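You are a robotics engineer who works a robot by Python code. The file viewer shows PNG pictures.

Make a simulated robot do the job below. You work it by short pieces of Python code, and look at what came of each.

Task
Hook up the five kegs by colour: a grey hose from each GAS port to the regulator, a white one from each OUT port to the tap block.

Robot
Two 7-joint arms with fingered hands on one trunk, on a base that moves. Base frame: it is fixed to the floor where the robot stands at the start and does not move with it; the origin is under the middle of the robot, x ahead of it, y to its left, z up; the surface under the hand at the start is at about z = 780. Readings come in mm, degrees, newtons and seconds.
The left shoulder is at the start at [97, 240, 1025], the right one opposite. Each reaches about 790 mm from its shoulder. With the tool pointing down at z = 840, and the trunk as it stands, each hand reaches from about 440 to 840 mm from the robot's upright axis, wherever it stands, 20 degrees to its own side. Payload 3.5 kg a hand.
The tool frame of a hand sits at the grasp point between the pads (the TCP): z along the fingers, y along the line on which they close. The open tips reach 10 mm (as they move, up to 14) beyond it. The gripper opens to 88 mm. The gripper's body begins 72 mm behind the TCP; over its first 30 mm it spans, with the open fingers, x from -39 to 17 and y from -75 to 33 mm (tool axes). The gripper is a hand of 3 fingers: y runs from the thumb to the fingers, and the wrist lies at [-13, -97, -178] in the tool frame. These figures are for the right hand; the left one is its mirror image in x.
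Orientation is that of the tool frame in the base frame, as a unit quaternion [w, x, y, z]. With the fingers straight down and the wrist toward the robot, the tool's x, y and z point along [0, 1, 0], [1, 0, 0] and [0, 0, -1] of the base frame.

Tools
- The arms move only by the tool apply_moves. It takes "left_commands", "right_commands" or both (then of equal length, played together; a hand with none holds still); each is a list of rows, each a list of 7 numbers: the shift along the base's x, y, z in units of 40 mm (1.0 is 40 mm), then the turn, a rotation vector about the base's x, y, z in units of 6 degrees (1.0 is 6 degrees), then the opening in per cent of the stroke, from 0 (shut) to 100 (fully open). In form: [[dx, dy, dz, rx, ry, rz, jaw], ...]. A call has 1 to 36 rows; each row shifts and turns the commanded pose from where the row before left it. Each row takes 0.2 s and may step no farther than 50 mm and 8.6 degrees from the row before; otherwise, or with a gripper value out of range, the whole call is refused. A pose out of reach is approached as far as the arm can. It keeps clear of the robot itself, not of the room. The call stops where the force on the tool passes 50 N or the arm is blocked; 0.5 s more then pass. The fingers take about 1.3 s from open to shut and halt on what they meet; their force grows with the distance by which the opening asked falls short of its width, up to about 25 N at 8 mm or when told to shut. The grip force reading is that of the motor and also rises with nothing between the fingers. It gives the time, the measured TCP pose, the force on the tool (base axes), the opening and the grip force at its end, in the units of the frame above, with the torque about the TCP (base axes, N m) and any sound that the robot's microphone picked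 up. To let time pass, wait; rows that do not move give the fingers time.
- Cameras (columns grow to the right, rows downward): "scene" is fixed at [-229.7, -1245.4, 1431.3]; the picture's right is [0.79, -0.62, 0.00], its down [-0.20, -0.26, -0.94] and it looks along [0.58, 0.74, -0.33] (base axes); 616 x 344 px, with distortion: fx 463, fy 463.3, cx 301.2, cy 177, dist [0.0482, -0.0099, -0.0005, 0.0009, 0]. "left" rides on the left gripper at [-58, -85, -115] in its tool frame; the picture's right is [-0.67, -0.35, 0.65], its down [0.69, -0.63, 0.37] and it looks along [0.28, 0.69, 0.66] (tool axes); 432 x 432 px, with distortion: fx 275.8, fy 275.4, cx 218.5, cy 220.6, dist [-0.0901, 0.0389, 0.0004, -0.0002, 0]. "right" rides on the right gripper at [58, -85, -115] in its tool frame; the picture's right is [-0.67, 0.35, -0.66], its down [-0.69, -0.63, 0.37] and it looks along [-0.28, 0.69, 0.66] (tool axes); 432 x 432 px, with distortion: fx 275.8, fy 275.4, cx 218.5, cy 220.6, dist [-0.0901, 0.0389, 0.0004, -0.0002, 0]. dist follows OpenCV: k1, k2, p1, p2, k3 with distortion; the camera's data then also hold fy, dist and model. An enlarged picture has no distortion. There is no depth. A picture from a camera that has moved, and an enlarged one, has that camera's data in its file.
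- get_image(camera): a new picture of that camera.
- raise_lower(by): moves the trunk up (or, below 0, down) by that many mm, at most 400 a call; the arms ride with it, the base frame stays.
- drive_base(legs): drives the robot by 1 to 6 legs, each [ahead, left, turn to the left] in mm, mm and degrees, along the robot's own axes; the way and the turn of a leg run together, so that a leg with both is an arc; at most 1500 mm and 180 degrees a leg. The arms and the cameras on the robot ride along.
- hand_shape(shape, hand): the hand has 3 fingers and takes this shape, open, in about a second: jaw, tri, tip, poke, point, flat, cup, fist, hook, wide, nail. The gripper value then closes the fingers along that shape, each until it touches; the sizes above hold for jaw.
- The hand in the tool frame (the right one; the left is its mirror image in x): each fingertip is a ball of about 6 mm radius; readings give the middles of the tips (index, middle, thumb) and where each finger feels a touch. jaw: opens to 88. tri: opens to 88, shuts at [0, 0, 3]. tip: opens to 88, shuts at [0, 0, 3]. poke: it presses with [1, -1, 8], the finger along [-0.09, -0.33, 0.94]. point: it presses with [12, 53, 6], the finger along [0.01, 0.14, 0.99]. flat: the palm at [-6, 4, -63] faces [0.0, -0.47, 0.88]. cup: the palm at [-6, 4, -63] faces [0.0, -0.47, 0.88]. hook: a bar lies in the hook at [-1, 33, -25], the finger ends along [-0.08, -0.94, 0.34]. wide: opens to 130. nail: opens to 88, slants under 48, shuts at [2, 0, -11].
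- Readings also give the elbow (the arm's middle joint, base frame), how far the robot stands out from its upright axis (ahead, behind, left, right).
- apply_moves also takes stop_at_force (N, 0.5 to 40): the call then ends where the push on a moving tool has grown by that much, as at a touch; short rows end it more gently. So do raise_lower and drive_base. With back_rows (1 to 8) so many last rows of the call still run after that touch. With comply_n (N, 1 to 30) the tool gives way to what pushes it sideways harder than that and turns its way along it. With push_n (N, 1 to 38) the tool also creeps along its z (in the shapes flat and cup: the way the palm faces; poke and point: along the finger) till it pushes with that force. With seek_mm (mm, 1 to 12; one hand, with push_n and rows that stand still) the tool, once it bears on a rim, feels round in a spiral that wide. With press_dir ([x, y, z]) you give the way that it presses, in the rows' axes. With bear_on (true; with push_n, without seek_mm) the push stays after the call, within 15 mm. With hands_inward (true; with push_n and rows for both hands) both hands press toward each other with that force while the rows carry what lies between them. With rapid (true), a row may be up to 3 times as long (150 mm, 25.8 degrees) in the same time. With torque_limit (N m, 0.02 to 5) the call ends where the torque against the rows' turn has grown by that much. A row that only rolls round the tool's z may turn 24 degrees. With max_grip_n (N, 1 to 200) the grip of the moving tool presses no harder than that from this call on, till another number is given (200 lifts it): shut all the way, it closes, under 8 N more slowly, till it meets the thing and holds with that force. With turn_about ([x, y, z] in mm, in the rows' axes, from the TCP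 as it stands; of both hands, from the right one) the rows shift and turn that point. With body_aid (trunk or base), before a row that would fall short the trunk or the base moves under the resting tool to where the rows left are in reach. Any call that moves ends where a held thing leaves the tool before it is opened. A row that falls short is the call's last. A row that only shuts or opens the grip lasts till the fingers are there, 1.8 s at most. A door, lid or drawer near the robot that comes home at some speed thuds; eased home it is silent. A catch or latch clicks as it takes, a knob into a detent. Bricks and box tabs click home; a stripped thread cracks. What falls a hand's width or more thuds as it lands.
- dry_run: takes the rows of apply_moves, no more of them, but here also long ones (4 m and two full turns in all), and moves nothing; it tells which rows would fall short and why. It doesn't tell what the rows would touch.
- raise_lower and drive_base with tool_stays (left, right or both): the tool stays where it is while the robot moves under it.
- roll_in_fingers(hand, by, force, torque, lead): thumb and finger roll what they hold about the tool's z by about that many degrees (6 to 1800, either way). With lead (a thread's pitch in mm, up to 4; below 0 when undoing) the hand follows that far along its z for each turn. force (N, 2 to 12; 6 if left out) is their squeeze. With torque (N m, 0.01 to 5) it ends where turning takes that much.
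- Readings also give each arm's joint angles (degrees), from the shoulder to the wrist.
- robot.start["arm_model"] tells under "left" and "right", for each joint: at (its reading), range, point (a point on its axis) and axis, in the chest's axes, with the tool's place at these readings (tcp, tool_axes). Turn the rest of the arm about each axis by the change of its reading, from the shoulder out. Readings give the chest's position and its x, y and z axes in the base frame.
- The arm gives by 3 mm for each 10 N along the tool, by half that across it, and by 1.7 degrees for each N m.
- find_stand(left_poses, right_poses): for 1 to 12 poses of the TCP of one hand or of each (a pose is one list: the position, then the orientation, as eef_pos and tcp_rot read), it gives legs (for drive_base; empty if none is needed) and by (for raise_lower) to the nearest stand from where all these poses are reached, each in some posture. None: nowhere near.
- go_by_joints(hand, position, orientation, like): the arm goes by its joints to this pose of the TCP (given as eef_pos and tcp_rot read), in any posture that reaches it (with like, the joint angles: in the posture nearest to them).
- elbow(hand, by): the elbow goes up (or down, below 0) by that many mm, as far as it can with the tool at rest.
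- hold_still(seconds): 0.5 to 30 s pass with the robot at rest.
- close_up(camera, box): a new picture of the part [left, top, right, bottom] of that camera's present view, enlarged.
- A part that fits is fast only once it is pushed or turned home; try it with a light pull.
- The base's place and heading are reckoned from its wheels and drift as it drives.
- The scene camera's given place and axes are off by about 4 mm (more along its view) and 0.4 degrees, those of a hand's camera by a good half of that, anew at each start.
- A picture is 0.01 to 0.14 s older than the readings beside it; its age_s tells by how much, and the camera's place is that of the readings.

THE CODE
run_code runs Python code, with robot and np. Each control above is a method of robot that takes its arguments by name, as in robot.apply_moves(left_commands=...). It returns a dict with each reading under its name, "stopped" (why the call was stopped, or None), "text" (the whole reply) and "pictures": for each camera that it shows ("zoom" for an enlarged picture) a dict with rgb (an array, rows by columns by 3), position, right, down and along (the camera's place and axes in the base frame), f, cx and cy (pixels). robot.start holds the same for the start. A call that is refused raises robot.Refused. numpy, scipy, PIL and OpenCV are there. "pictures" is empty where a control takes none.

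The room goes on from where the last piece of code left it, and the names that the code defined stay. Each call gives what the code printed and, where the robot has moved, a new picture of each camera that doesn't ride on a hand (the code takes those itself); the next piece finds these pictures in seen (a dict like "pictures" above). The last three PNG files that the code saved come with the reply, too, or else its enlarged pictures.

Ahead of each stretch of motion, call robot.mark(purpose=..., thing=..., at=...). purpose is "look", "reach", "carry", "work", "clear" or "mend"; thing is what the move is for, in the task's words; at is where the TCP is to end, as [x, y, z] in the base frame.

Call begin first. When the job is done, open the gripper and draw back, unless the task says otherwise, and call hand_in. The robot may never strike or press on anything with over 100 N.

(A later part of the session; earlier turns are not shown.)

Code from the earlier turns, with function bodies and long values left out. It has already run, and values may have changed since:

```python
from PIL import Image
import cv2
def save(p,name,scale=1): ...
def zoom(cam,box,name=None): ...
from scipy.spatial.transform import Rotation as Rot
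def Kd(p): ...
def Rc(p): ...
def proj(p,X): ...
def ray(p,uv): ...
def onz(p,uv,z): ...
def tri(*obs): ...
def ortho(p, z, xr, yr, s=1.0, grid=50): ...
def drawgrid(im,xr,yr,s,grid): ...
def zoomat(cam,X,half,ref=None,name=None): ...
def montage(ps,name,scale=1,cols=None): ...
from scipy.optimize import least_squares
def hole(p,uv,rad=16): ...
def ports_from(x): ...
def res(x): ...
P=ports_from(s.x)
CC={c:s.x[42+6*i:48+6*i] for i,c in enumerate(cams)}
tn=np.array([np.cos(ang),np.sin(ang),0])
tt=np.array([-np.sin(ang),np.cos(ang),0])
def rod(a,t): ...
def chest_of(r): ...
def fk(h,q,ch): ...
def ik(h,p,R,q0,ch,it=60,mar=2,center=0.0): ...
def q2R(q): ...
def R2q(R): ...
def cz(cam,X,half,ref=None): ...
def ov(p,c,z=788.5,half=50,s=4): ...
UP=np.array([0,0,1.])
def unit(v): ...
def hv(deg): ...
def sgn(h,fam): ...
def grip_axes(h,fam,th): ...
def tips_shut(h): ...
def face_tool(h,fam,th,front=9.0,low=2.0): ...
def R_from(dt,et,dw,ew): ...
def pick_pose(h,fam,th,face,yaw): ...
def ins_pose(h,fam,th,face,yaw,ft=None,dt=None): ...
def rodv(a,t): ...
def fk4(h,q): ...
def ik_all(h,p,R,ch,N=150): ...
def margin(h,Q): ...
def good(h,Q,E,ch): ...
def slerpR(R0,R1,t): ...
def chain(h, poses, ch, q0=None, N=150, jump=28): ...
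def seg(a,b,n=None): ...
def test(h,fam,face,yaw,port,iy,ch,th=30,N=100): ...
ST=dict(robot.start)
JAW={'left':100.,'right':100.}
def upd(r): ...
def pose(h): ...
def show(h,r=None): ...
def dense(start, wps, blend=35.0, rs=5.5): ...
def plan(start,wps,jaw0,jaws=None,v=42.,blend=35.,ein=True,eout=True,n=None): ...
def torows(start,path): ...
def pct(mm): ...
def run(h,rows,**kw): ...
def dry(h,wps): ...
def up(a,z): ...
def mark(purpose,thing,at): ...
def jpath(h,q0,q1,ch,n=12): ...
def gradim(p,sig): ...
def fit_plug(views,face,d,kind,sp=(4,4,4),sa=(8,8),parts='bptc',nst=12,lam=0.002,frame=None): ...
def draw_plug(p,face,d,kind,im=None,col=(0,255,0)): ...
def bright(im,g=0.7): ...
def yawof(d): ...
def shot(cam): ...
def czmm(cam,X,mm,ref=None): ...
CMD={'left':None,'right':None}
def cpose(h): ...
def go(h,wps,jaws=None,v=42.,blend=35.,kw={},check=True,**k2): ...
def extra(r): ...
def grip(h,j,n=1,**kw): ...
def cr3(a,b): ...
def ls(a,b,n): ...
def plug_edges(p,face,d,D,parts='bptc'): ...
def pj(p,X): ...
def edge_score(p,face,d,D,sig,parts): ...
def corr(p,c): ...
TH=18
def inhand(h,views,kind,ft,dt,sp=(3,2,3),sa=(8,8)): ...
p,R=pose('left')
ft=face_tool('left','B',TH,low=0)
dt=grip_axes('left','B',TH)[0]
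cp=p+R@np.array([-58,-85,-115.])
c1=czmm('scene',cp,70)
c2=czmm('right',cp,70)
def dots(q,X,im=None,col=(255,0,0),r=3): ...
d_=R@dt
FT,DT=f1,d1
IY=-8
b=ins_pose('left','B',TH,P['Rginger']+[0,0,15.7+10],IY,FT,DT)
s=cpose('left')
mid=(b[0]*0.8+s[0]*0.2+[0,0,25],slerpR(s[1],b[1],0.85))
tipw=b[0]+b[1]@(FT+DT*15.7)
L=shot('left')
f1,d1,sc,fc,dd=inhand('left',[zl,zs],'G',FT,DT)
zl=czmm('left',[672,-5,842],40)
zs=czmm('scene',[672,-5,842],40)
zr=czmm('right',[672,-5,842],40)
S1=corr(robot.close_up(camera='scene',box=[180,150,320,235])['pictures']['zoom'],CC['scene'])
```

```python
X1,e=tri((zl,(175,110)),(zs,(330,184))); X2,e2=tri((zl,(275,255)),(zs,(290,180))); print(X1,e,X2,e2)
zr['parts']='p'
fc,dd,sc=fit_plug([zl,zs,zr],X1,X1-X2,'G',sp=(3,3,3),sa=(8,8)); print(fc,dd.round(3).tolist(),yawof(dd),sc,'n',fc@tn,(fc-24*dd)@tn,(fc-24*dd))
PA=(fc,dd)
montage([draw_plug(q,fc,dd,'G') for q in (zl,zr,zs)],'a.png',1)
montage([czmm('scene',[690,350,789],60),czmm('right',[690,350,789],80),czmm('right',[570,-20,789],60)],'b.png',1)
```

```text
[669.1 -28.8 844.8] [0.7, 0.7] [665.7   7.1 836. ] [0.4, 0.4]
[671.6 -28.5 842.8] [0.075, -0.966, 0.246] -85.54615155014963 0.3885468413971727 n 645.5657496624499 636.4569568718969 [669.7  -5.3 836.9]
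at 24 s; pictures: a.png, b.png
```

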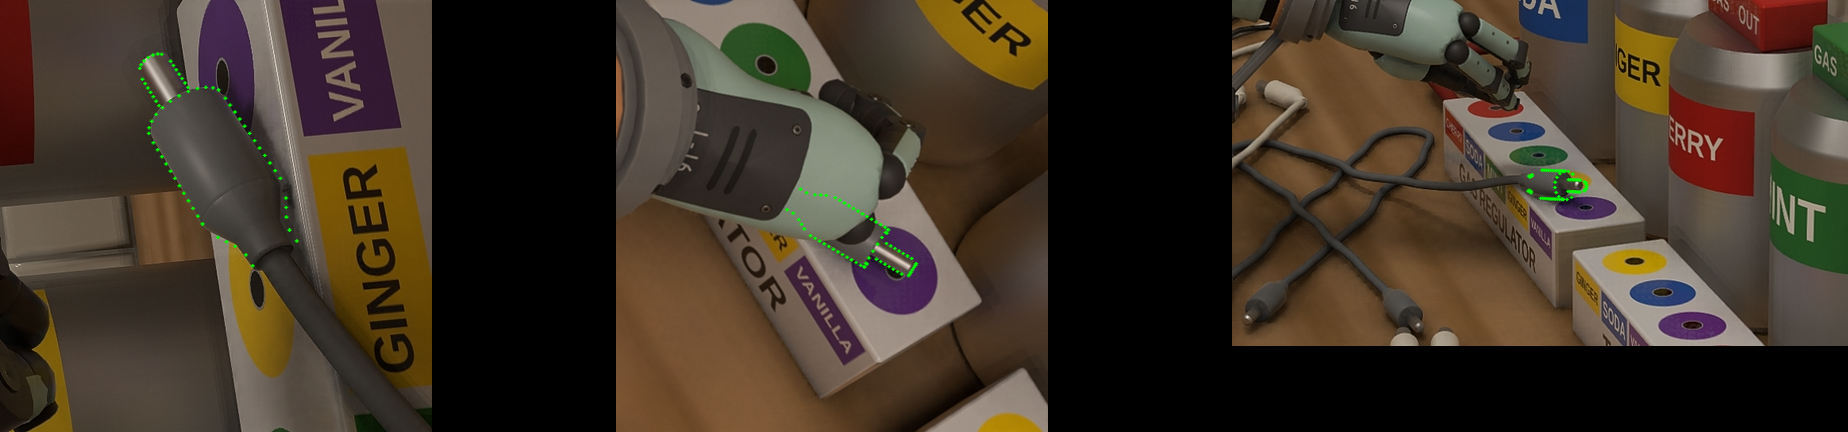

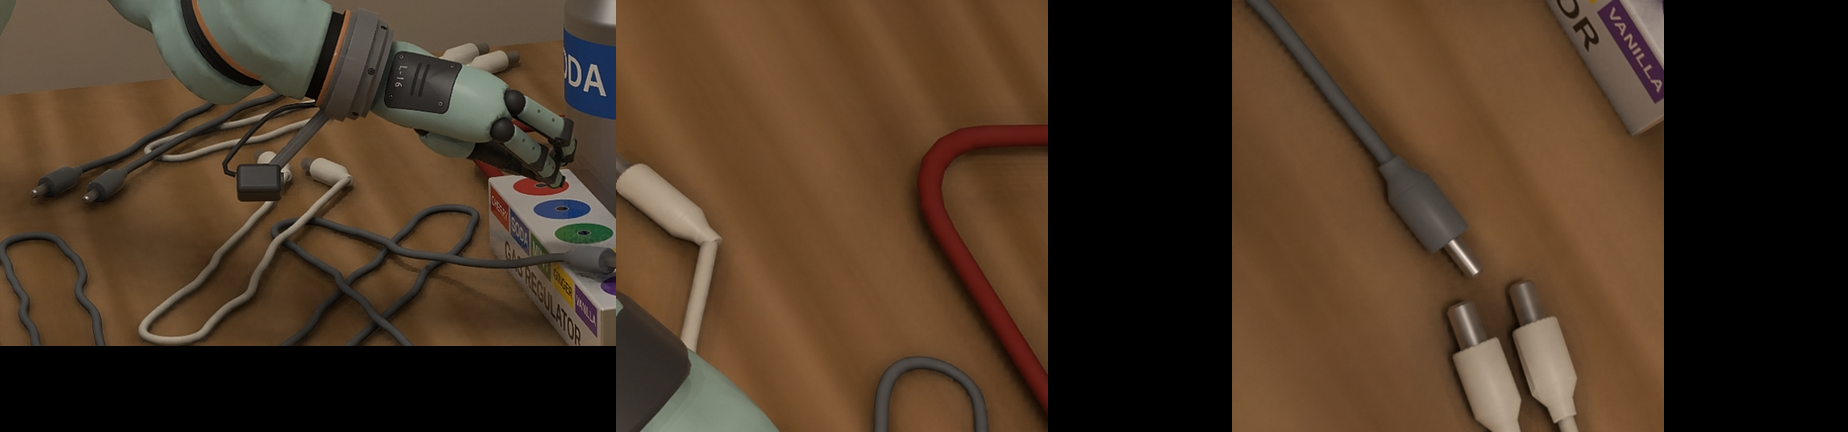

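```python
def pick2(h,fam,th,face,d,front=8.5,depth=3.0,roll=0.):
    # plug axis passes through tool (0,0,depth); 'front' = face distance from the leading finger
    dt,et=grip_axes(h,fam,th); d=unit(d); e=unit(UP-d*(d@UP)); R=R_from(dt,et,d,e)
    R=R@Rot.from_rotvec(dt*np.radians(roll)).as_matrix()
    T=tips_shut(h); c=np.array([0,0,depth]); ft=c+dt*(((T-c)@dt).max()+front)
    return (np.asarray(face,float)-R@ft,R),ft,dt
def dryp(h,wps,start=None):
    s=cpose(h); v=42
    while True:
        path=plan(s,wps,JAW[h],None,v,35,ein=False,eout=False)
        if len(path)<=36: break
        v*=1.1
    t=robot.dry_run(**{h+'_commands':torows(s,path)})['text']; print('v',round(v),len(path),t[:400]); return 'every row is in reach' in t
TH=3
for roll in (5,-5):
    a,FT,DT=pick2('left','B',TH,PA[0],PA[1],roll=roll,depth=2.5); print(roll,a[0],(a[0]+np.array([[-5,17,3],[9,17,3],[0,-17,3]])@a[1].T))
CH=chest_of(ST)
for iy in (-30,-18,-5,10):
    b=ins_pose('left','B',TH,P['Gginger'],iy,FT,DT); m=(np.array([720,20,1030.]),slerpR(a[1],b[1],0.75))
    wps=[up(a,40),a,up(a,40),m,up(b,30),b]
    poses=[pose('left')]
    for w in wps: poses+=seg(poses[-1],w)
    v,path=chain('left',poses,CH,q0=np.array(ST['left_joint angles']),N=200); print(iy,v,None if path is None else path[-1].round()); dryp('left',wps)
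```

```text
5 [670.3 -14.7 841.9] [[687.8 -18.6 841.9]
 [686.8  -5.3 837.8]
 [653.7 -17.2 837.6]]
-5 [670.7 -14.7 841.9] [[687.8 -19.4 839.1]
 [686.7  -6.  834.9]
 [653.6 -16.5 840.5]]
-30 20.818618376597982 [ 105.   29.  -96.   23.    7.   62.  -23.  423.  243. 1037.]
v 42 33 every row is in reach
left fingertips at the last pose, as now bent (base frame): [[812.0, 23.0, 984.0], [812.0, 24.0, 998.0], [815.0, 32.0, 989.0]]
-18 30.0 [ 100.   40.  -78.   51.    3.   27.  -13.  415.  301. 1035.]
v 42 32 every row is in reach
left fingertips at the last pose, as now bent (base frame): [[813.0, 24.0, 983.0], [813.0, 25.0, 997.0], [814.0, 34.0, 988.0]]
-5 30.0 [ 118.   39. -116.   63.  -65.  -26.  112.  412.  278. 1111.]
v 42 31 every row is in reach
left fingertips at the last pose, as now bent (base frame): [[814.0, 23.0, 983.0], [814.0, 24.0, 997.0], [814.0, 33.0, 988.0]]
10 30.0 [ 116.   38. -107.   68.   -8.  -31.   55.  415.  272. 1101.]
v 42 30 every row is in reach
left fingertips at the last pose, as now bent (base frame): [[816.0, 23.0, 983.0], [815.0, 24.0, 997.0], [812.0, 33.0, 988.0]]
at 24 s; pictures: scene
```

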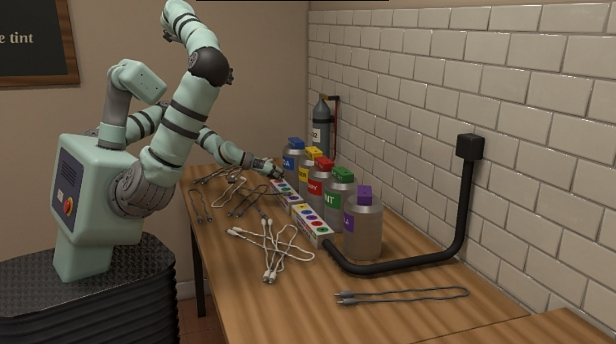

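```python
a,FT,DT=pick2('left','B',TH,PA[0],PA[1],roll=5,depth=2.5)
mark('mend','grey hose for the ginger keg, first plug',a[0])
r=go('left',[up(a,45),up(a,18)],jaws=[pct(26),pct(26)])
zl=czmm('left',PA[0],40); zs=czmm('scene',PA[0],40)
fc,dd,sc=fit_plug([zl,zs],*PA,'G',sp=(2,2,2),sa=(5,5)); print(fc,dd.round(3).tolist(),sc)
montage([draw_plug(q,fc,dd,'G') for q in (zl,zs)],'a.png',1)
```

```text
t 28.2 stop None left p [671.1, -12.1, 860.8] F [0.1, 0.1, 0.6] w 27.3 gf 0.1 q [108, 39, -88, 85, 74, -66, 114] elb [417, 290, 1077]
   err [0.8 2.6 0.9] ang 0.37 rows 15
[671.5 -26.4 843.7] [0.131, -0.973, 0.188] 0.3307856061177164
at 28 s; pictures: scene, a.png
```

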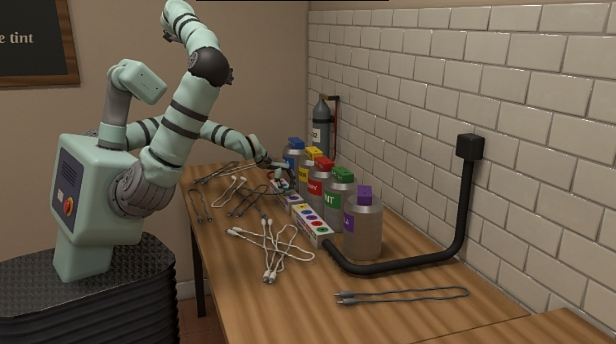

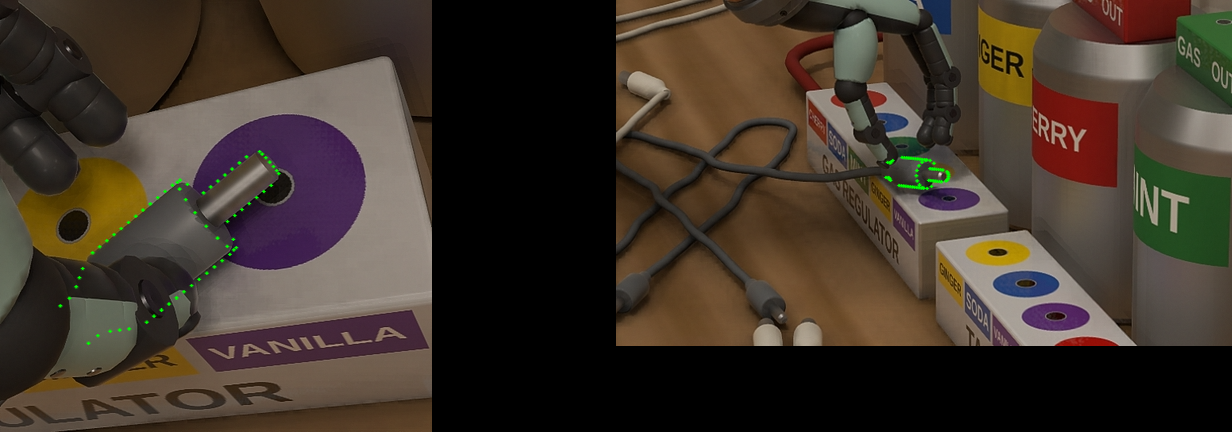

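```python
a,FT,DT=pick2('left','B',TH,[671.3,-27.5,843.3],[0.1,-0.97,0.22],roll=5,depth=2.5)
r=go('left',[up(a,-1)],v=5,kw=dict(stop_at_force=3),ein=False,eout=False)
r=grip('left',0,max_grip_n=6); print(ST['left_fingertips'])
mark('carry','grey hose for the ginger keg, first plug',P['Gginger']+[0,0,12])
r=go('left',[up(cpose('left'),40)],v=15,kw=dict(max_grip_n=20)); print(ST['left_fingertips'])
p,R=pose('left')
zl=czmm('left',p+R@FT,35); zs=czmm('scene',p+R@FT,35); zl['parts']='fpc'
f1,d1,sc,fc,dd=inhand('left',[zl,zs],'G',FT,DT); print(FT,DT.round(3).tolist(),f1,d1.round(3).tolist(),sc)
montage([draw_plug(q,fc,dd,'G') for q in (zl,zs)],'a.png',1.2)
```

```text
t 29.4 stop None left p [670.0, -11.9, 843.3] F [-1.0, 0.2, -0.8] w 27.3 gf 0.1 q [108, 38, -89, 84, 72, -68, 116] elb [419, 282, 1071]
   err [0.3 1.8 1.6] ang 0.39 rows 4
t 30.7 stop None left p [670.0, -11.9, 843.5] F [-0.6, -0.6, 0.1] w 13.7 gf 6.3 q [108, 38, -89, 84, 72, -68, 116] elb [419, 282, 1071]
   | left_mean force: [0.05, -0.05, 0.1]
   | left_touch: [[-6.3, 7.1, 4.4], [8.8, 5.5, 3.4], [-0.5, -9.1, 1.3]]
   | right_mean force: [-0.14, -0.07, -0.28]
[[-5.4, 11.3, 3.0], [8.8, 9.8, 2.5], [0.3, -13.1, 1.3]]
t 31.9 stop None left p [669.9, -12.0, 883.1] F [0.0, 0.0, 0.0] w 9.9 gf 20.0 q [111, 39, -87, 85, 78, -71, 114] elb [416, 287, 1088]
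   | left_touch: [[-5.4, 7.6, 4.1], [9.4, 5.5, 3.9], [-0.5, -9.4, 2.4]]
   err [0.2 1.7 1.4] ang 0.38 rows 4
[[-5.3, 9.9, 3.2], [9.0, 8.9, 2.8], [0.6, -11.9, 1.4]]
[-13.5   0.    3.2] [-0.999, 0.0, 0.052] [-14.9   0.5   3.1] [-0.996, 0.084, 0.005] 0.33116330096585417
at 32 s; pictures: scene, a.png
```

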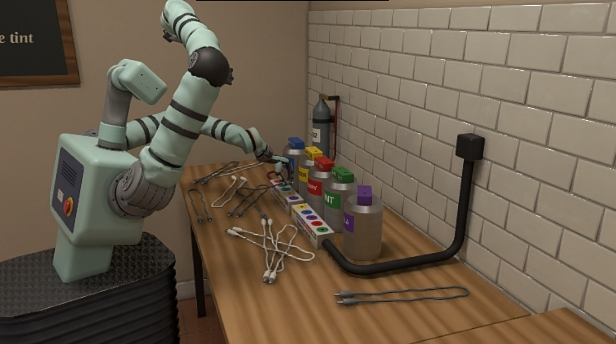

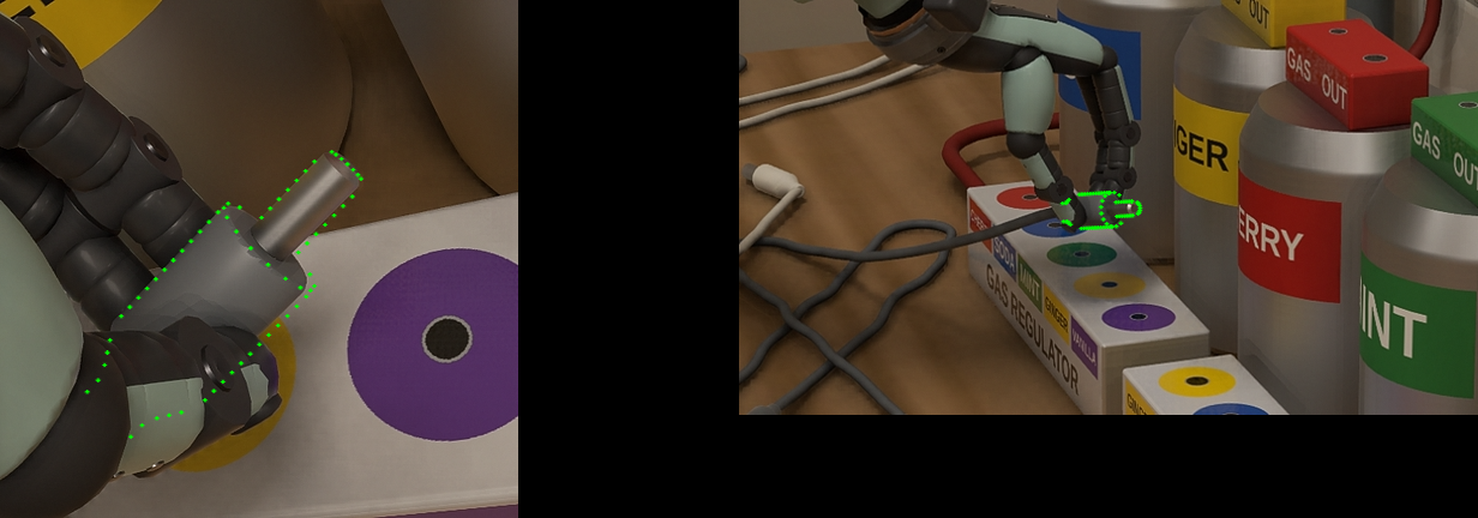

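```python
DIM={'G':dict(R=8.05,r=3.3,pin=15.3,L=23.5,T=30.5,N=35.5,rn=4.3),'W':dict(R=8.05,r=4.75,pin=15.3,L=23.5,T=30.5,N=35.5,rn=4.3)}
f1,d1,sc,fc,dd=inhand('left',[zl],'G',FT,DT,sp=(3,1,3)); print(f1,d1.round(3).tolist(),sc)
f1,d1,sc,fc,dd=inhand('left',[zl,zs],'G',FT,DT); print(f1,d1.round(3).tolist(),sc)
FT,DT=f1,d1; CMD['left']=None
def NT(n,t,z): return tn*n+tt*t+UP*z
def nt(X): return np.array([X@tn,X@tt,X[2]])
IY=-3
b=ins_pose('left','B',TH,P['Gginger']+[0,0,15.3+10],IY,FT,DT); print(b[0])
s=cpose('left'); m=(NT(670,245,1005),slerpR(s[1],b[1],0.6))
r=go('left',[m,up(b,22),b]); print(ST['left_fingertips'])
p,R=pose('left'); tipw=p+R@(FT+DT*15.3)
L=shot('left'); zl=czmm('left',tipw,35,L); zs=czmm('scene',tipw,35); zr=czmm('right',tipw,35); zl['parts']='fpc'; zr['parts']='fpc'; zs['parts']='fpc'
if not r['stopped']:
    f1,d1,sc,fc,dd=inhand('left',[zl,zs],'G',FT,DT); print(f1,d1.round(3).tolist(),'tip',fc+dd*15.3,dd.round(3).tolist(),sc,P['Gginger'])
montage([dots(q,P['Gginger'],draw_plug(q,fc,dd,'G'),r=1.5) for q in (zl,zr,zs)],'a.png',1)
montage([L,czmm('scene',[680,100,920],220)],'b.png',1.2)
```

```text
[-15.5   0.8   2.9] [-0.999, 0.027, -0.037] 0.42378583447531293
[-15.    0.8   3. ] [-0.997, 0.078, 0.009] 0.3603319502598376
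[ 809.5   26.8 1014.9]
t 36.5 stop None left p [809.9, 27.7, 1013.8] F [0.2, 0.4, -0.2] w 9.3 gf 19.9 q [107, 44, -87, 67, -29, -9, 42] elb [409, 310, 1075]
   | left_touch: [[-5.9, 7.5, 3.0], [8.8, 4.8, 3.2], [-0.1, -9.5, 1.0]]
   err [ 0.4  0.9 -1.1] ang 0.49 rows 20
[[-5.3, 9.9, 3.2], [7.5, 7.9, 2.8], [-0.6, -13.7, 1.5]]
[-15.7   0.4   1.5] [-0.98, 0.15, -0.13] tip [809.   27.5 983. ] [-0.144, -0.065, -0.987] 0.3704293430624807 [812.4  27.  974.6]
at 41 s; pictures: scene, a.png, b.png
```

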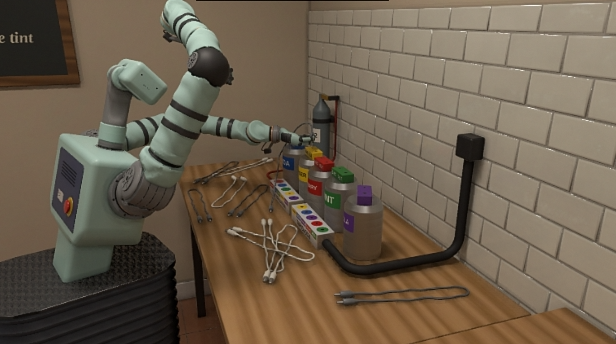

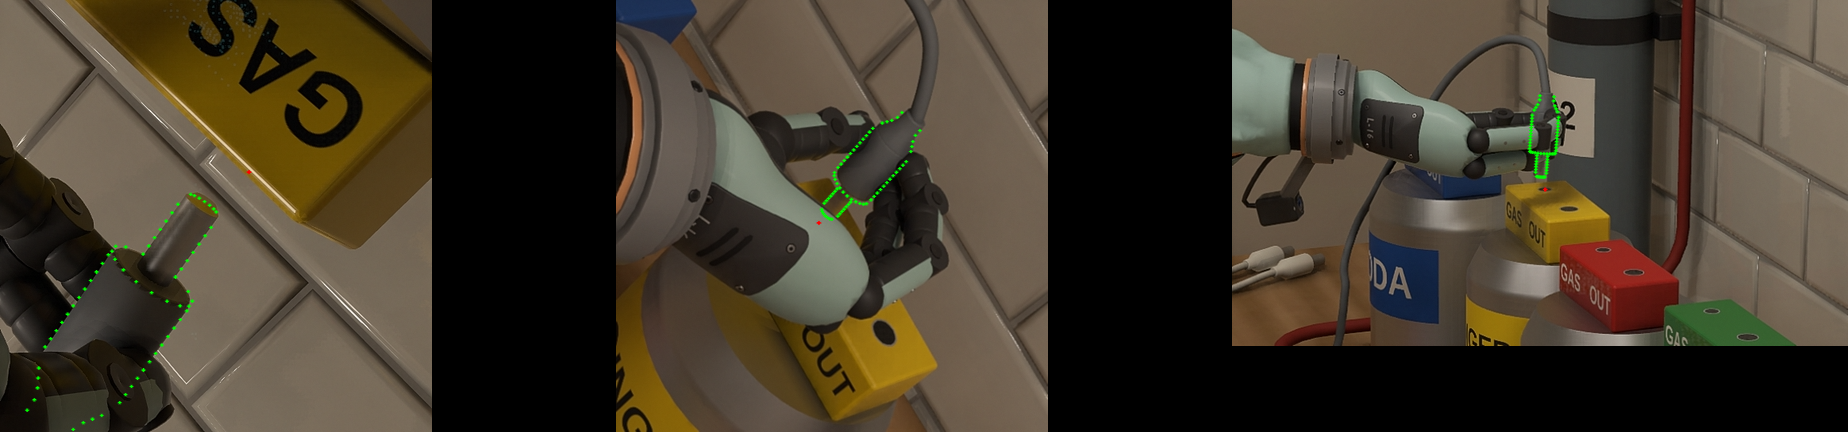

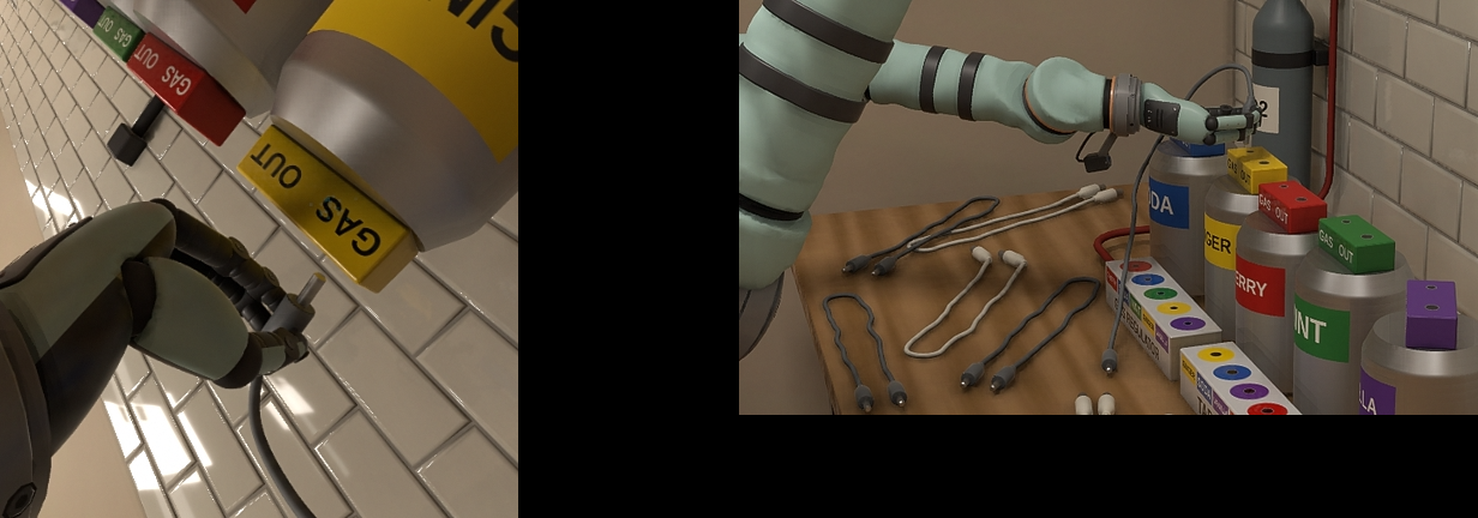

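```python
def look_in(h,kind,ft,dt,cams=None,parts={},sp=(3,2,3),sa=(8,8),port=None,name='a.png'):
    p,R=pose(h); tipw=p+R@(ft+dt*5); vs={}
    for c in (cams or [h,'scene']):
        vs[c]=czmm(c,tipw,35); vs[c]['parts']=parts.get(c,'fpc')
    f1,d1,sc,fc,dd=inhand(h,[v for c,v in vs.items() if v['parts']],kind,ft,dt,sp,sa)
    tip=fc+dd*DIM[kind]['pin']
    print('inhand',f1,d1.round(3).tolist(),'sc %.2f'%sc,'dw',dd.round(3).tolist(),'tip',tip,'' if port is None else 'tip-port %s'%(tip-port))
    ims=[draw_plug(q,fc,dd,kind) for q in vs.values()]
    if port is not None: ims=[dots(q,port,im,r=1.5) for q,im in zip(vs.values(),ims)]
    montage([bright(i,0.8) for i in ims],name,1); return f1,d1,vs
FT,DT,vs=look_in('left','G',f1,d1,['left','scene','right'],{'right':'btc'},port=P['Gginger'])
b=ins_pose('left','B',TH,P['Gginger']+[0,0,15.3+3],IY,FT,DT); print(b[0]); CMD['left']=None
r=go('left',[b],v=20,n=4)
FT,DT,vs=look_in('left','G',FT,DT,['left','scene','right'],{'right':'btc'},port=P['Gginger'])
```

```text
inhand [-14.4   0.4   1.8] [-0.979, 0.133, -0.157] sc 0.34 dw [-0.171, -0.047, -0.984] tip [808.9  27.6 984.3] tip-port [-3.5  0.6  9.7]
[ 808.3   25.7 1006.8]
t 50.6 stop None left p [806.8, 24.5, 1007.5] F [0.3, -0.1, -0.1] w 9.2 gf 20.0 q [97, 41, -74, 67, -43, -11, 36] elb [409, 314, 1026]
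   | left_touch: [[-5.3, 6.0, 3.2], [8.8, 6.5, 1.5], [0.5, -9.2, 1.9]]
   err [-1.5 -1.2  0.7] ang 0.44 rows 4
inhand [-13.7   1.6   4.1] [-0.993, 0.114, 0.036] sc 0.34 dw [0.197, 0.012, -0.98] tip [816.1  24.6 979.5] tip-port [ 3.7 -2.4  4.9]
at 52 s; pictures: scene, a.png
```

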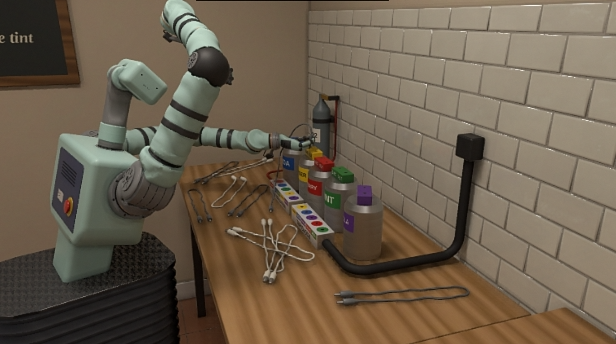

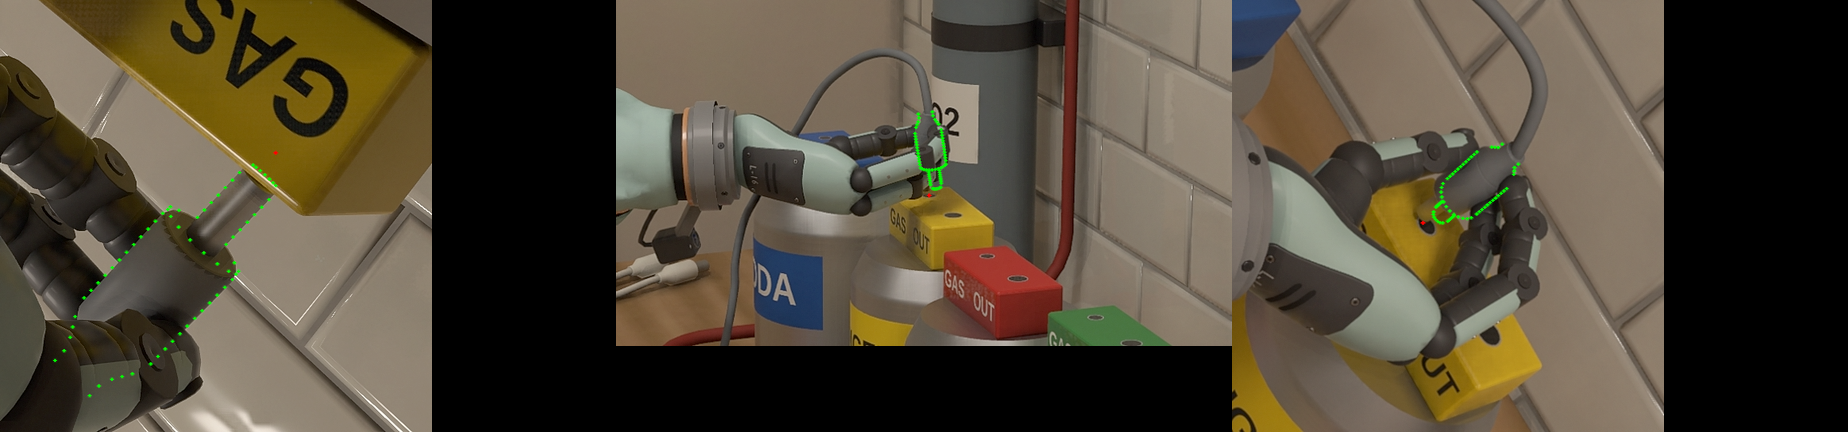

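```python
def tnow(r): return r.get('t')
old=vs['left']
FT2,DT2,vs=look_in('left','G',FT,DT,['left','scene','right'],{'right':'btc'},port=P['Gginger'])
r=robot.get_image(camera='scene'); print(r['text'])
```

```text
inhand [-13.5   1.6   5.1] [-0.996, 0.09, 0.024] sc 0.35 dw [0.186, 0.036, -0.982] tip [816.8  24.9 979.9] tip-port [ 4.4 -2.1  5.3]
taken
at 58 s; pictures: a.png
```

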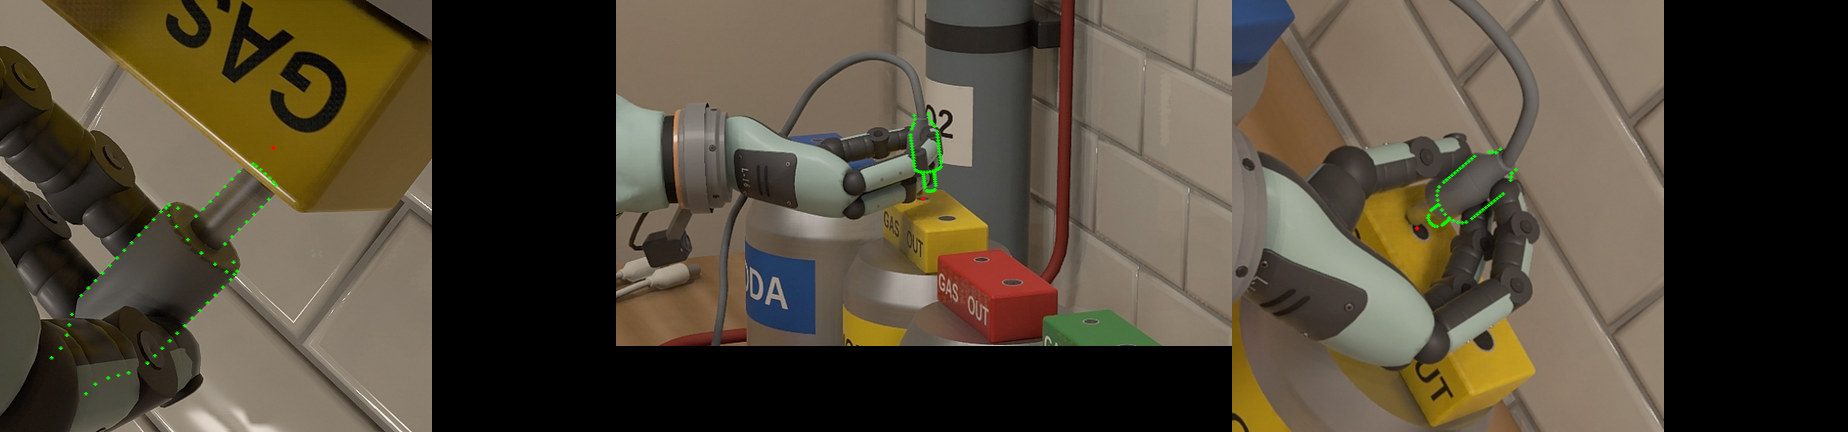

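```python
vs['right']['parts']='bptc'; vs['left']['parts']='bpc'
f2,d2,sc,fc,dd=inhand('left',[vs['left'],vs['right']],'G',np.array([-14.8,0.5,2]),unit([-0.99,0.13,-0.08]),(2,1.5,2),(6,6))
print(f2,d2.round(3).tolist(),sc,dd.round(3).tolist(),fc+dd*15.3-P['Gginger'])
def crop(im,q,X,half=110,k=2.4):
    u,v=proj(q,np.array([X]))[0]; M=np.array([[k,0,k*(half-u)],[0,k,k*(half-v)]]); return cv2.warpAffine(np.asarray(im).astype(np.uint8),M,(int(2*half*k),int(2*half*k)),flags=cv2.INTER_CUBIC)
ims=[bright(crop(q['rgb'],q,fc,h_,k_)) for q,h_,k_ in ((vs['right'],90,2.6),(vs['scene'],70,3.34))]+[bright(crop(dots(q,P['Gginger'],draw_plug(q,fc,dd,'G'),r=1),q,fc,h_,k_)) for q,h_,k_ in ((vs['right'],90,2.6),(vs['scene'],70,3.34),(vs['left'],180,1.3))]
montage(ims,'a.png',1,3)
```

```text
[-15.   -2.1   0.1] [-0.993, -0.021, -0.12] 0.3815786555555503 [0.047, 0.153, -0.987] [-2.2  3.8  3.5]
at 58 s; pictures: a.png
```

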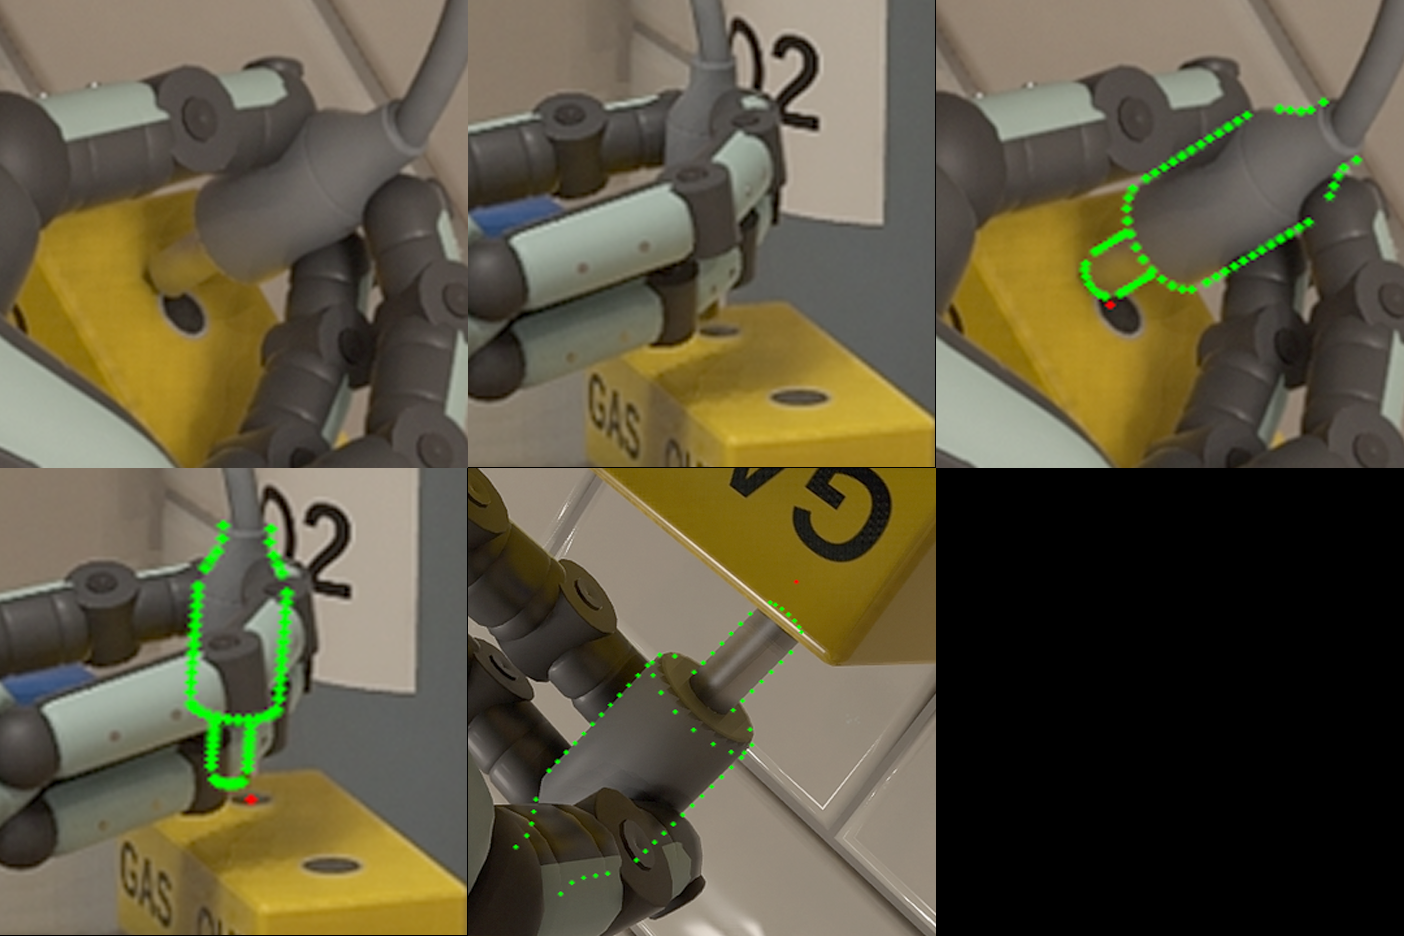

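```python
print(ST['robot x, y, heading'],ST['chest position'],ST['chest axes'])
Rr=shot('right'); ims=[]
for k in ('Rcherry','Rvanilla','Tginger','Tvanilla','Gsoda','Osoda','Gcherry','Oginger'):
    q=czmm('right',P[k],10,Rr); uv=proj(q,P[k][None])[0]; hh=hole(q,uv,20)
    print(k,onz(q,hh,P[k][2])-P[k]); ims.append(crop(dots(q,P[k],r=1),q,P[k],40,2))
montage(ims,'a.png',1,8)
p,R=pose('left'); q=czmm('left',p+R@np.array([-15,0,2]),18); ZL=q
save({'rgb':bright(q['rgb'],0.6)},'b.png',2)
```

```text
[-1.1, -0.8, -0.0] [60.3, -0.2, 1035.0] [[0.9571, -0.0001, -0.2897], [0.0, 1.0, -0.0002], [0.2897, 0.0002, 0.9571]]
Rcherry [-4.6  0.4  0. ]
Rvanilla [ 0.2 -1.7  0. ]
Tginger [ 0.3 -1.8  0. ]
Tvanilla [ 0.1 -1.8  0. ]
Gsoda [ 0.3 -1.6  0. ]
Osoda [ 0.3 -1.7  0. ]
Gcherry [ 0.3 -1.7  0. ]
Oginger [ 0.1 -2.9  0. ]
at 58 s; pictures: a.png, b.png
```

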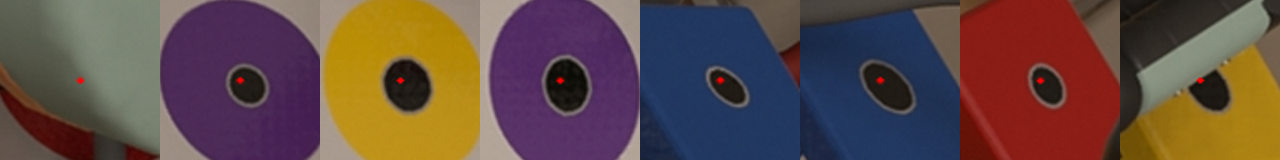

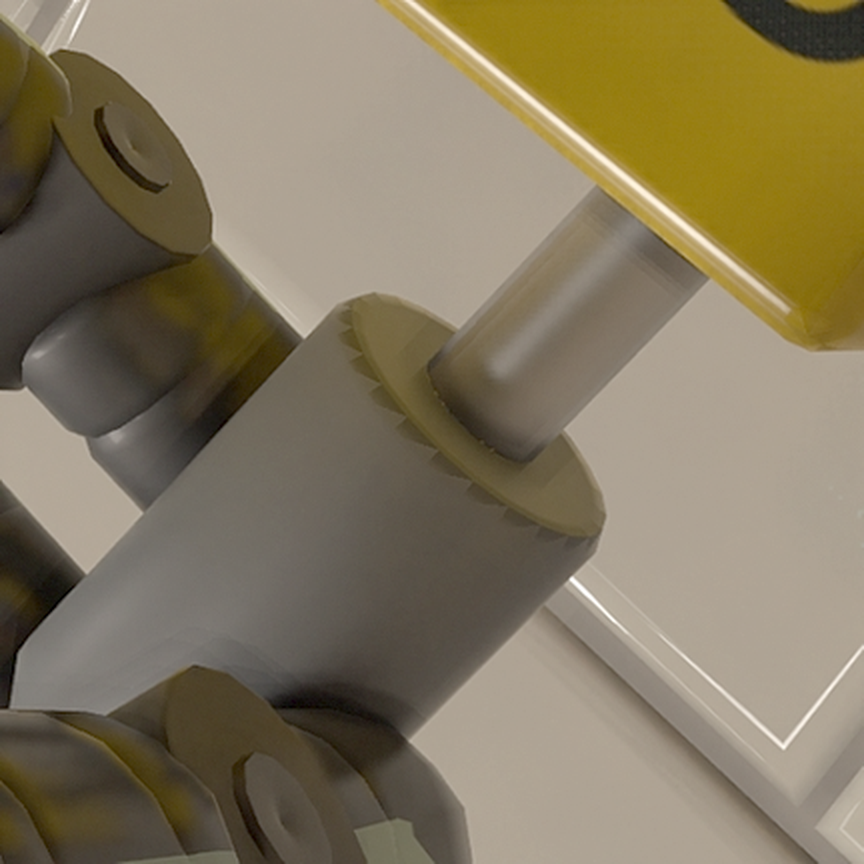

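```python
src=r'''
def edges2(p,face,d,D,parts):
    o=np.asarray(p['position'],float); w=o-face; al=w@d; wp=w-al*d; rho=np.sqrt(wp@wp); u=wp/rho; v=cr3(d,u)
    X=[];T=[];G=[]
    def line(s0,r0,s1,r1,n,g):
        k=(r1-r0)/(s1-s0); c=(r0+k*(al-s0))/rho
        if abs(c)>=1: c=0.99*np.sign(c)
        t=ls(0,1,n); s=s0+(s1-s0)*t; r=r0+(r1-r0)*t; sn=np.sqrt(1-c*c)
        for sg in (1,-1):
            X.append(np.array([s,r*c,r*sn*sg])); T.append(np.array([1+0*s,k*c+0*s,k*sn*sg+0*s])); G.extend([g+('+' if sg>0 else '-')]*n)
    def arc(s,r,a0,a1,n,g):
        a=np.radians(ls(a0,a1,n)); X.append(np.array([s+0*a,r*np.cos(a),r*np.sin(a)])); T.append(np.array([0*a,-np.sin(a),np.cos(a)])); G.extend([g]*n)
    front=p['front']; b=D.get('b',0.4)
    if 'b' in parts: line(-D['L']+1,D['R'],-1,D['R'],22,'b')
    if 'f' in parts: line(-9,D['R'],-1,D['R'],10,'b')
    if 'p' in parts:
        line(0.7 if front else p['s0'],D['r'],D['pin']-1.2,D['r'],12,'p')
        if front: arc(0,D['r'],-60,60,7,'pb')
    if 'e' in parts or ('p' in parts and 'E' not in parts): arc(D['pin'],D['r']-D.get('ch',0.6),*((125,235) if p['ftip'] else (-55,55)),8,'e')
    if 't' in parts:
        line(-D['T']+1,D['rn']+(D['R']-D['rn'])/(D['T']-D['L']),-D['L']-1,D['R']-(D['R']-D['rn'])/(D['T']-D['L']),5,'t'); line(-D['N']+1,D['rn'],-D['T']-1,D['rn'],3,'n')
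    if 'n' in parts and not front: arc(-D['N'],D['rn'],-70,70,9,'ne'); arc(-D['L'],D['R'],-70,70,15,'cr')
    if 'c' in parts:
        if front: arc(0,D['R']-b,-75,75,19,'cn'); arc(0,D['R']-b*0.8,105,145,6,'cf'); arc(0,D['R']-b*0.8,215,255,6,'cf')
        else: arc(-b*0.3,D['R']-b*0.7,-70,70,19,'cn')
    B=np.array([d,u,v]); return face+np.hstack(X).T@B,np.hstack(T).T@B,G
def find_edges(p,X,T,ran,sig):
    n=len(X); U=pj(p,np.vstack([X,X+T*0.3])); uv=U[:n]; t=U[n:]-uv; t/=np.linalg.norm(t,axis=1)[:,None]+1e-9; nn=np.c_[-t[:,1],t[:,0]]
    gx,gy=gradim(p,sig); s=np.arange(-ran,ran+0.01,0.25); M=(uv[:,None]+s[None,:,None]*nn[:,None]).astype(np.float32)
    a=cv2.remap(gx,M,None,cv2.INTER_CUBIC); b=cv2.remap(gy,M,None,cv2.INTER_CUBIC)
    gn=np.linalg.norm(a*nn[:,None,0:1]+b*nn[:,None,1:2],axis=2); gt=np.linalg.norm(a*t[:,None,0:1]+b*t[:,None,1:2],axis=2)
    pk=np.zeros_like(gn,bool); pk[:,1:-1]=(gn[:,1:-1]>=gn[:,:-2])&(gn[:,1:-1]>gn[:,2:])
    sc=np.sqrt(np.maximum(gn-2*gt,0))*pk*np.exp(-0.5*(s/ran/0.9)**2); i=sc.argmax(1); best=sc[np.arange(n),i]
    return uv+nn*s[i][:,None],nn,np.clip((best-0.06)/0.1,0,1)
def refine(views,face,d,kind,prior=None,free=(),rng=(0.9,0.6,0.4,0.3),D=None,verbose=False):
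    D=dict(D or DIM[kind]); face=np.array(face,float); d=unit(d)
    for p in views:
        w=np.asarray(p['position'])-face; al=w@d; p['front']=al>0; p['ftip']=al>D['pin']; p['s0']=min(D['R']*abs(al)/np.sqrt(w@w-al*al)+0.5,D['pin']-3); p['ppm']=p['f']/np.linalg.norm(w)
    for rmm in rng:
        E=[]
        for p in views:
            X,T,G=edges2(p,face,d,D,p['parts']); E.append(find_edges(p,X,T,max(rmm*p['ppm'],rmm*4.5),round(max(0.9,0.1*p['ppm']),1))+(G,))
        e1=unit(cr3(d,np.array([0.3,0.5,0.81]))); e2=cr3(d,e1)
        def un(x):
            DD=dict(D)
            for k,val in zip(free,x[5:]): DD[k]=D.get(k,0.4)+val
            return face+x[:3],unit(d+(x[3]*e1+x[4]*e2)/30),DD
        def rf(x):
            fc,dd,DD=un(x); r=[]
            for p,(uv,nn,w,G) in zip(views,E):
                X,T,_=edges2(p,fc,dd,DD,p['parts']); r.append(((pj(p,X)-uv)*nn).sum(1)*w/p.get('sig',0.7))
            r=np.concatenate(r); r=np.sign(r)*np.sqrt(2*np.log1p(r*r/2)+1e-12)
            return np.r_[r,x*0.05,[] if prior is None else prior(fc,dd)]
        s=least_squares(rf,np.zeros(5+len(free)),diff_step=None,x_scale=1.0); face,d,D=un(s.x)
    C=np.linalg.inv(s.jac.T@s.jac); ims=[]; inl=[]
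    for p,(uv,nn,w,G) in zip(views,E):
        X,T,_=edges2(p,face,d,D,p['parts']); U=pj(p,X); r=((U-uv)*nn).sum(1); ok=(np.abs(r)<1.2)&(w>0.3); inl.append(round(float(ok.mean()),2))
        im=bright(p['rgb'],0.75).copy()
        for (u,v),o in zip(U,ok): cv2.circle(im,(int(u*16),int(v*16)),16,(0,255,0) if o else (255,0,255),-1,cv2.LINE_AA,4)
        ims.append(im)
        if verbose: print({g:round(float(np.median(r[np.array(G)==g])/p['ppm']),2) for g in dict.fromkeys(G)})
    return face,d,dict(sd=np.sqrt(np.diag(C)).round(2).tolist(),inl=inl,D={k:round(D[k],2) for k in free}),ims
'''
open('/workdir/fit3.py','w').write(src); exec(src)
p,R=pose('left'); ZL['parts']='bpcE'
for f0,d0 in (([-15,-0.5,1.5],[-0.995,0.02,-0.07]),([-14.5,0.5,3],[-0.995,0.06,-0.02])):
    fc,dd,info,ims=refine([ZL],p+R@np.array(f0),R@unit(d0),'G',free=('r',),verbose=True); print(R.T@(fc-p),(R.T@dd).round(3).tolist(),info,dd.round(3).tolist(),fc+dd*15.3-P['Gginger'])
vr=vs['right']; vr['parts']='bptcn'; vr['sig']=1.0
fc2,dd2,info,ims2=refine([vr],fc,dd,'G',prior=lambda f,d:np.r_[(f-fc)/2,(d-dd)/0.05]); print('right only',fc2-fc,dd2.round(3).tolist(),info)
montage([ims[0],crop(ims2[0],vr,fc,90,2.4)],'a.png',1.5)
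```

```text
{'b+': 0.03, 'b-': -0.02, 'p+': 0.01, 'p-': 0.01, 'pb': 0.02, 'cn': 0.12, 'cf': -0.08}
[-15.6  -0.5   1.7] [-0.974, -0.084, -0.211] {'sd': [0.17, 0.15, 0.07, 0.22, 0.07, 0.02], 'inl': [0.62], 'D': {'r': np.float64(3.16)}} [-0.044, 0.218, -0.975] [-2.   3.2  3.1]
{'b+': 0.06, 'b-': 0.0, 'p+': -0.0, 'p-': -0.0, 'pb': 0.01, 'cn': 0.3, 'cf': 0.32}
[-14.4   1.    3.9] [-0.997, 0.078, -0.003] {'sd': [0.18, 0.16, 0.09, 0.17, 0.03, 0.02], 'inl': [0.56], 'D': {'r': np.float64(3.26)}} [0.16, 0.05, -0.986] [ 3.  -1.1  4.3]
right only [ 0.1 -0.3 -0. ] [0.144, 0.071, -0.987] {'sd': [1.57, 0.12, 1.18, 0.25, 0.25], 'inl': [0.18], 'D': {}}
at 58 s; pictures: a.png
```

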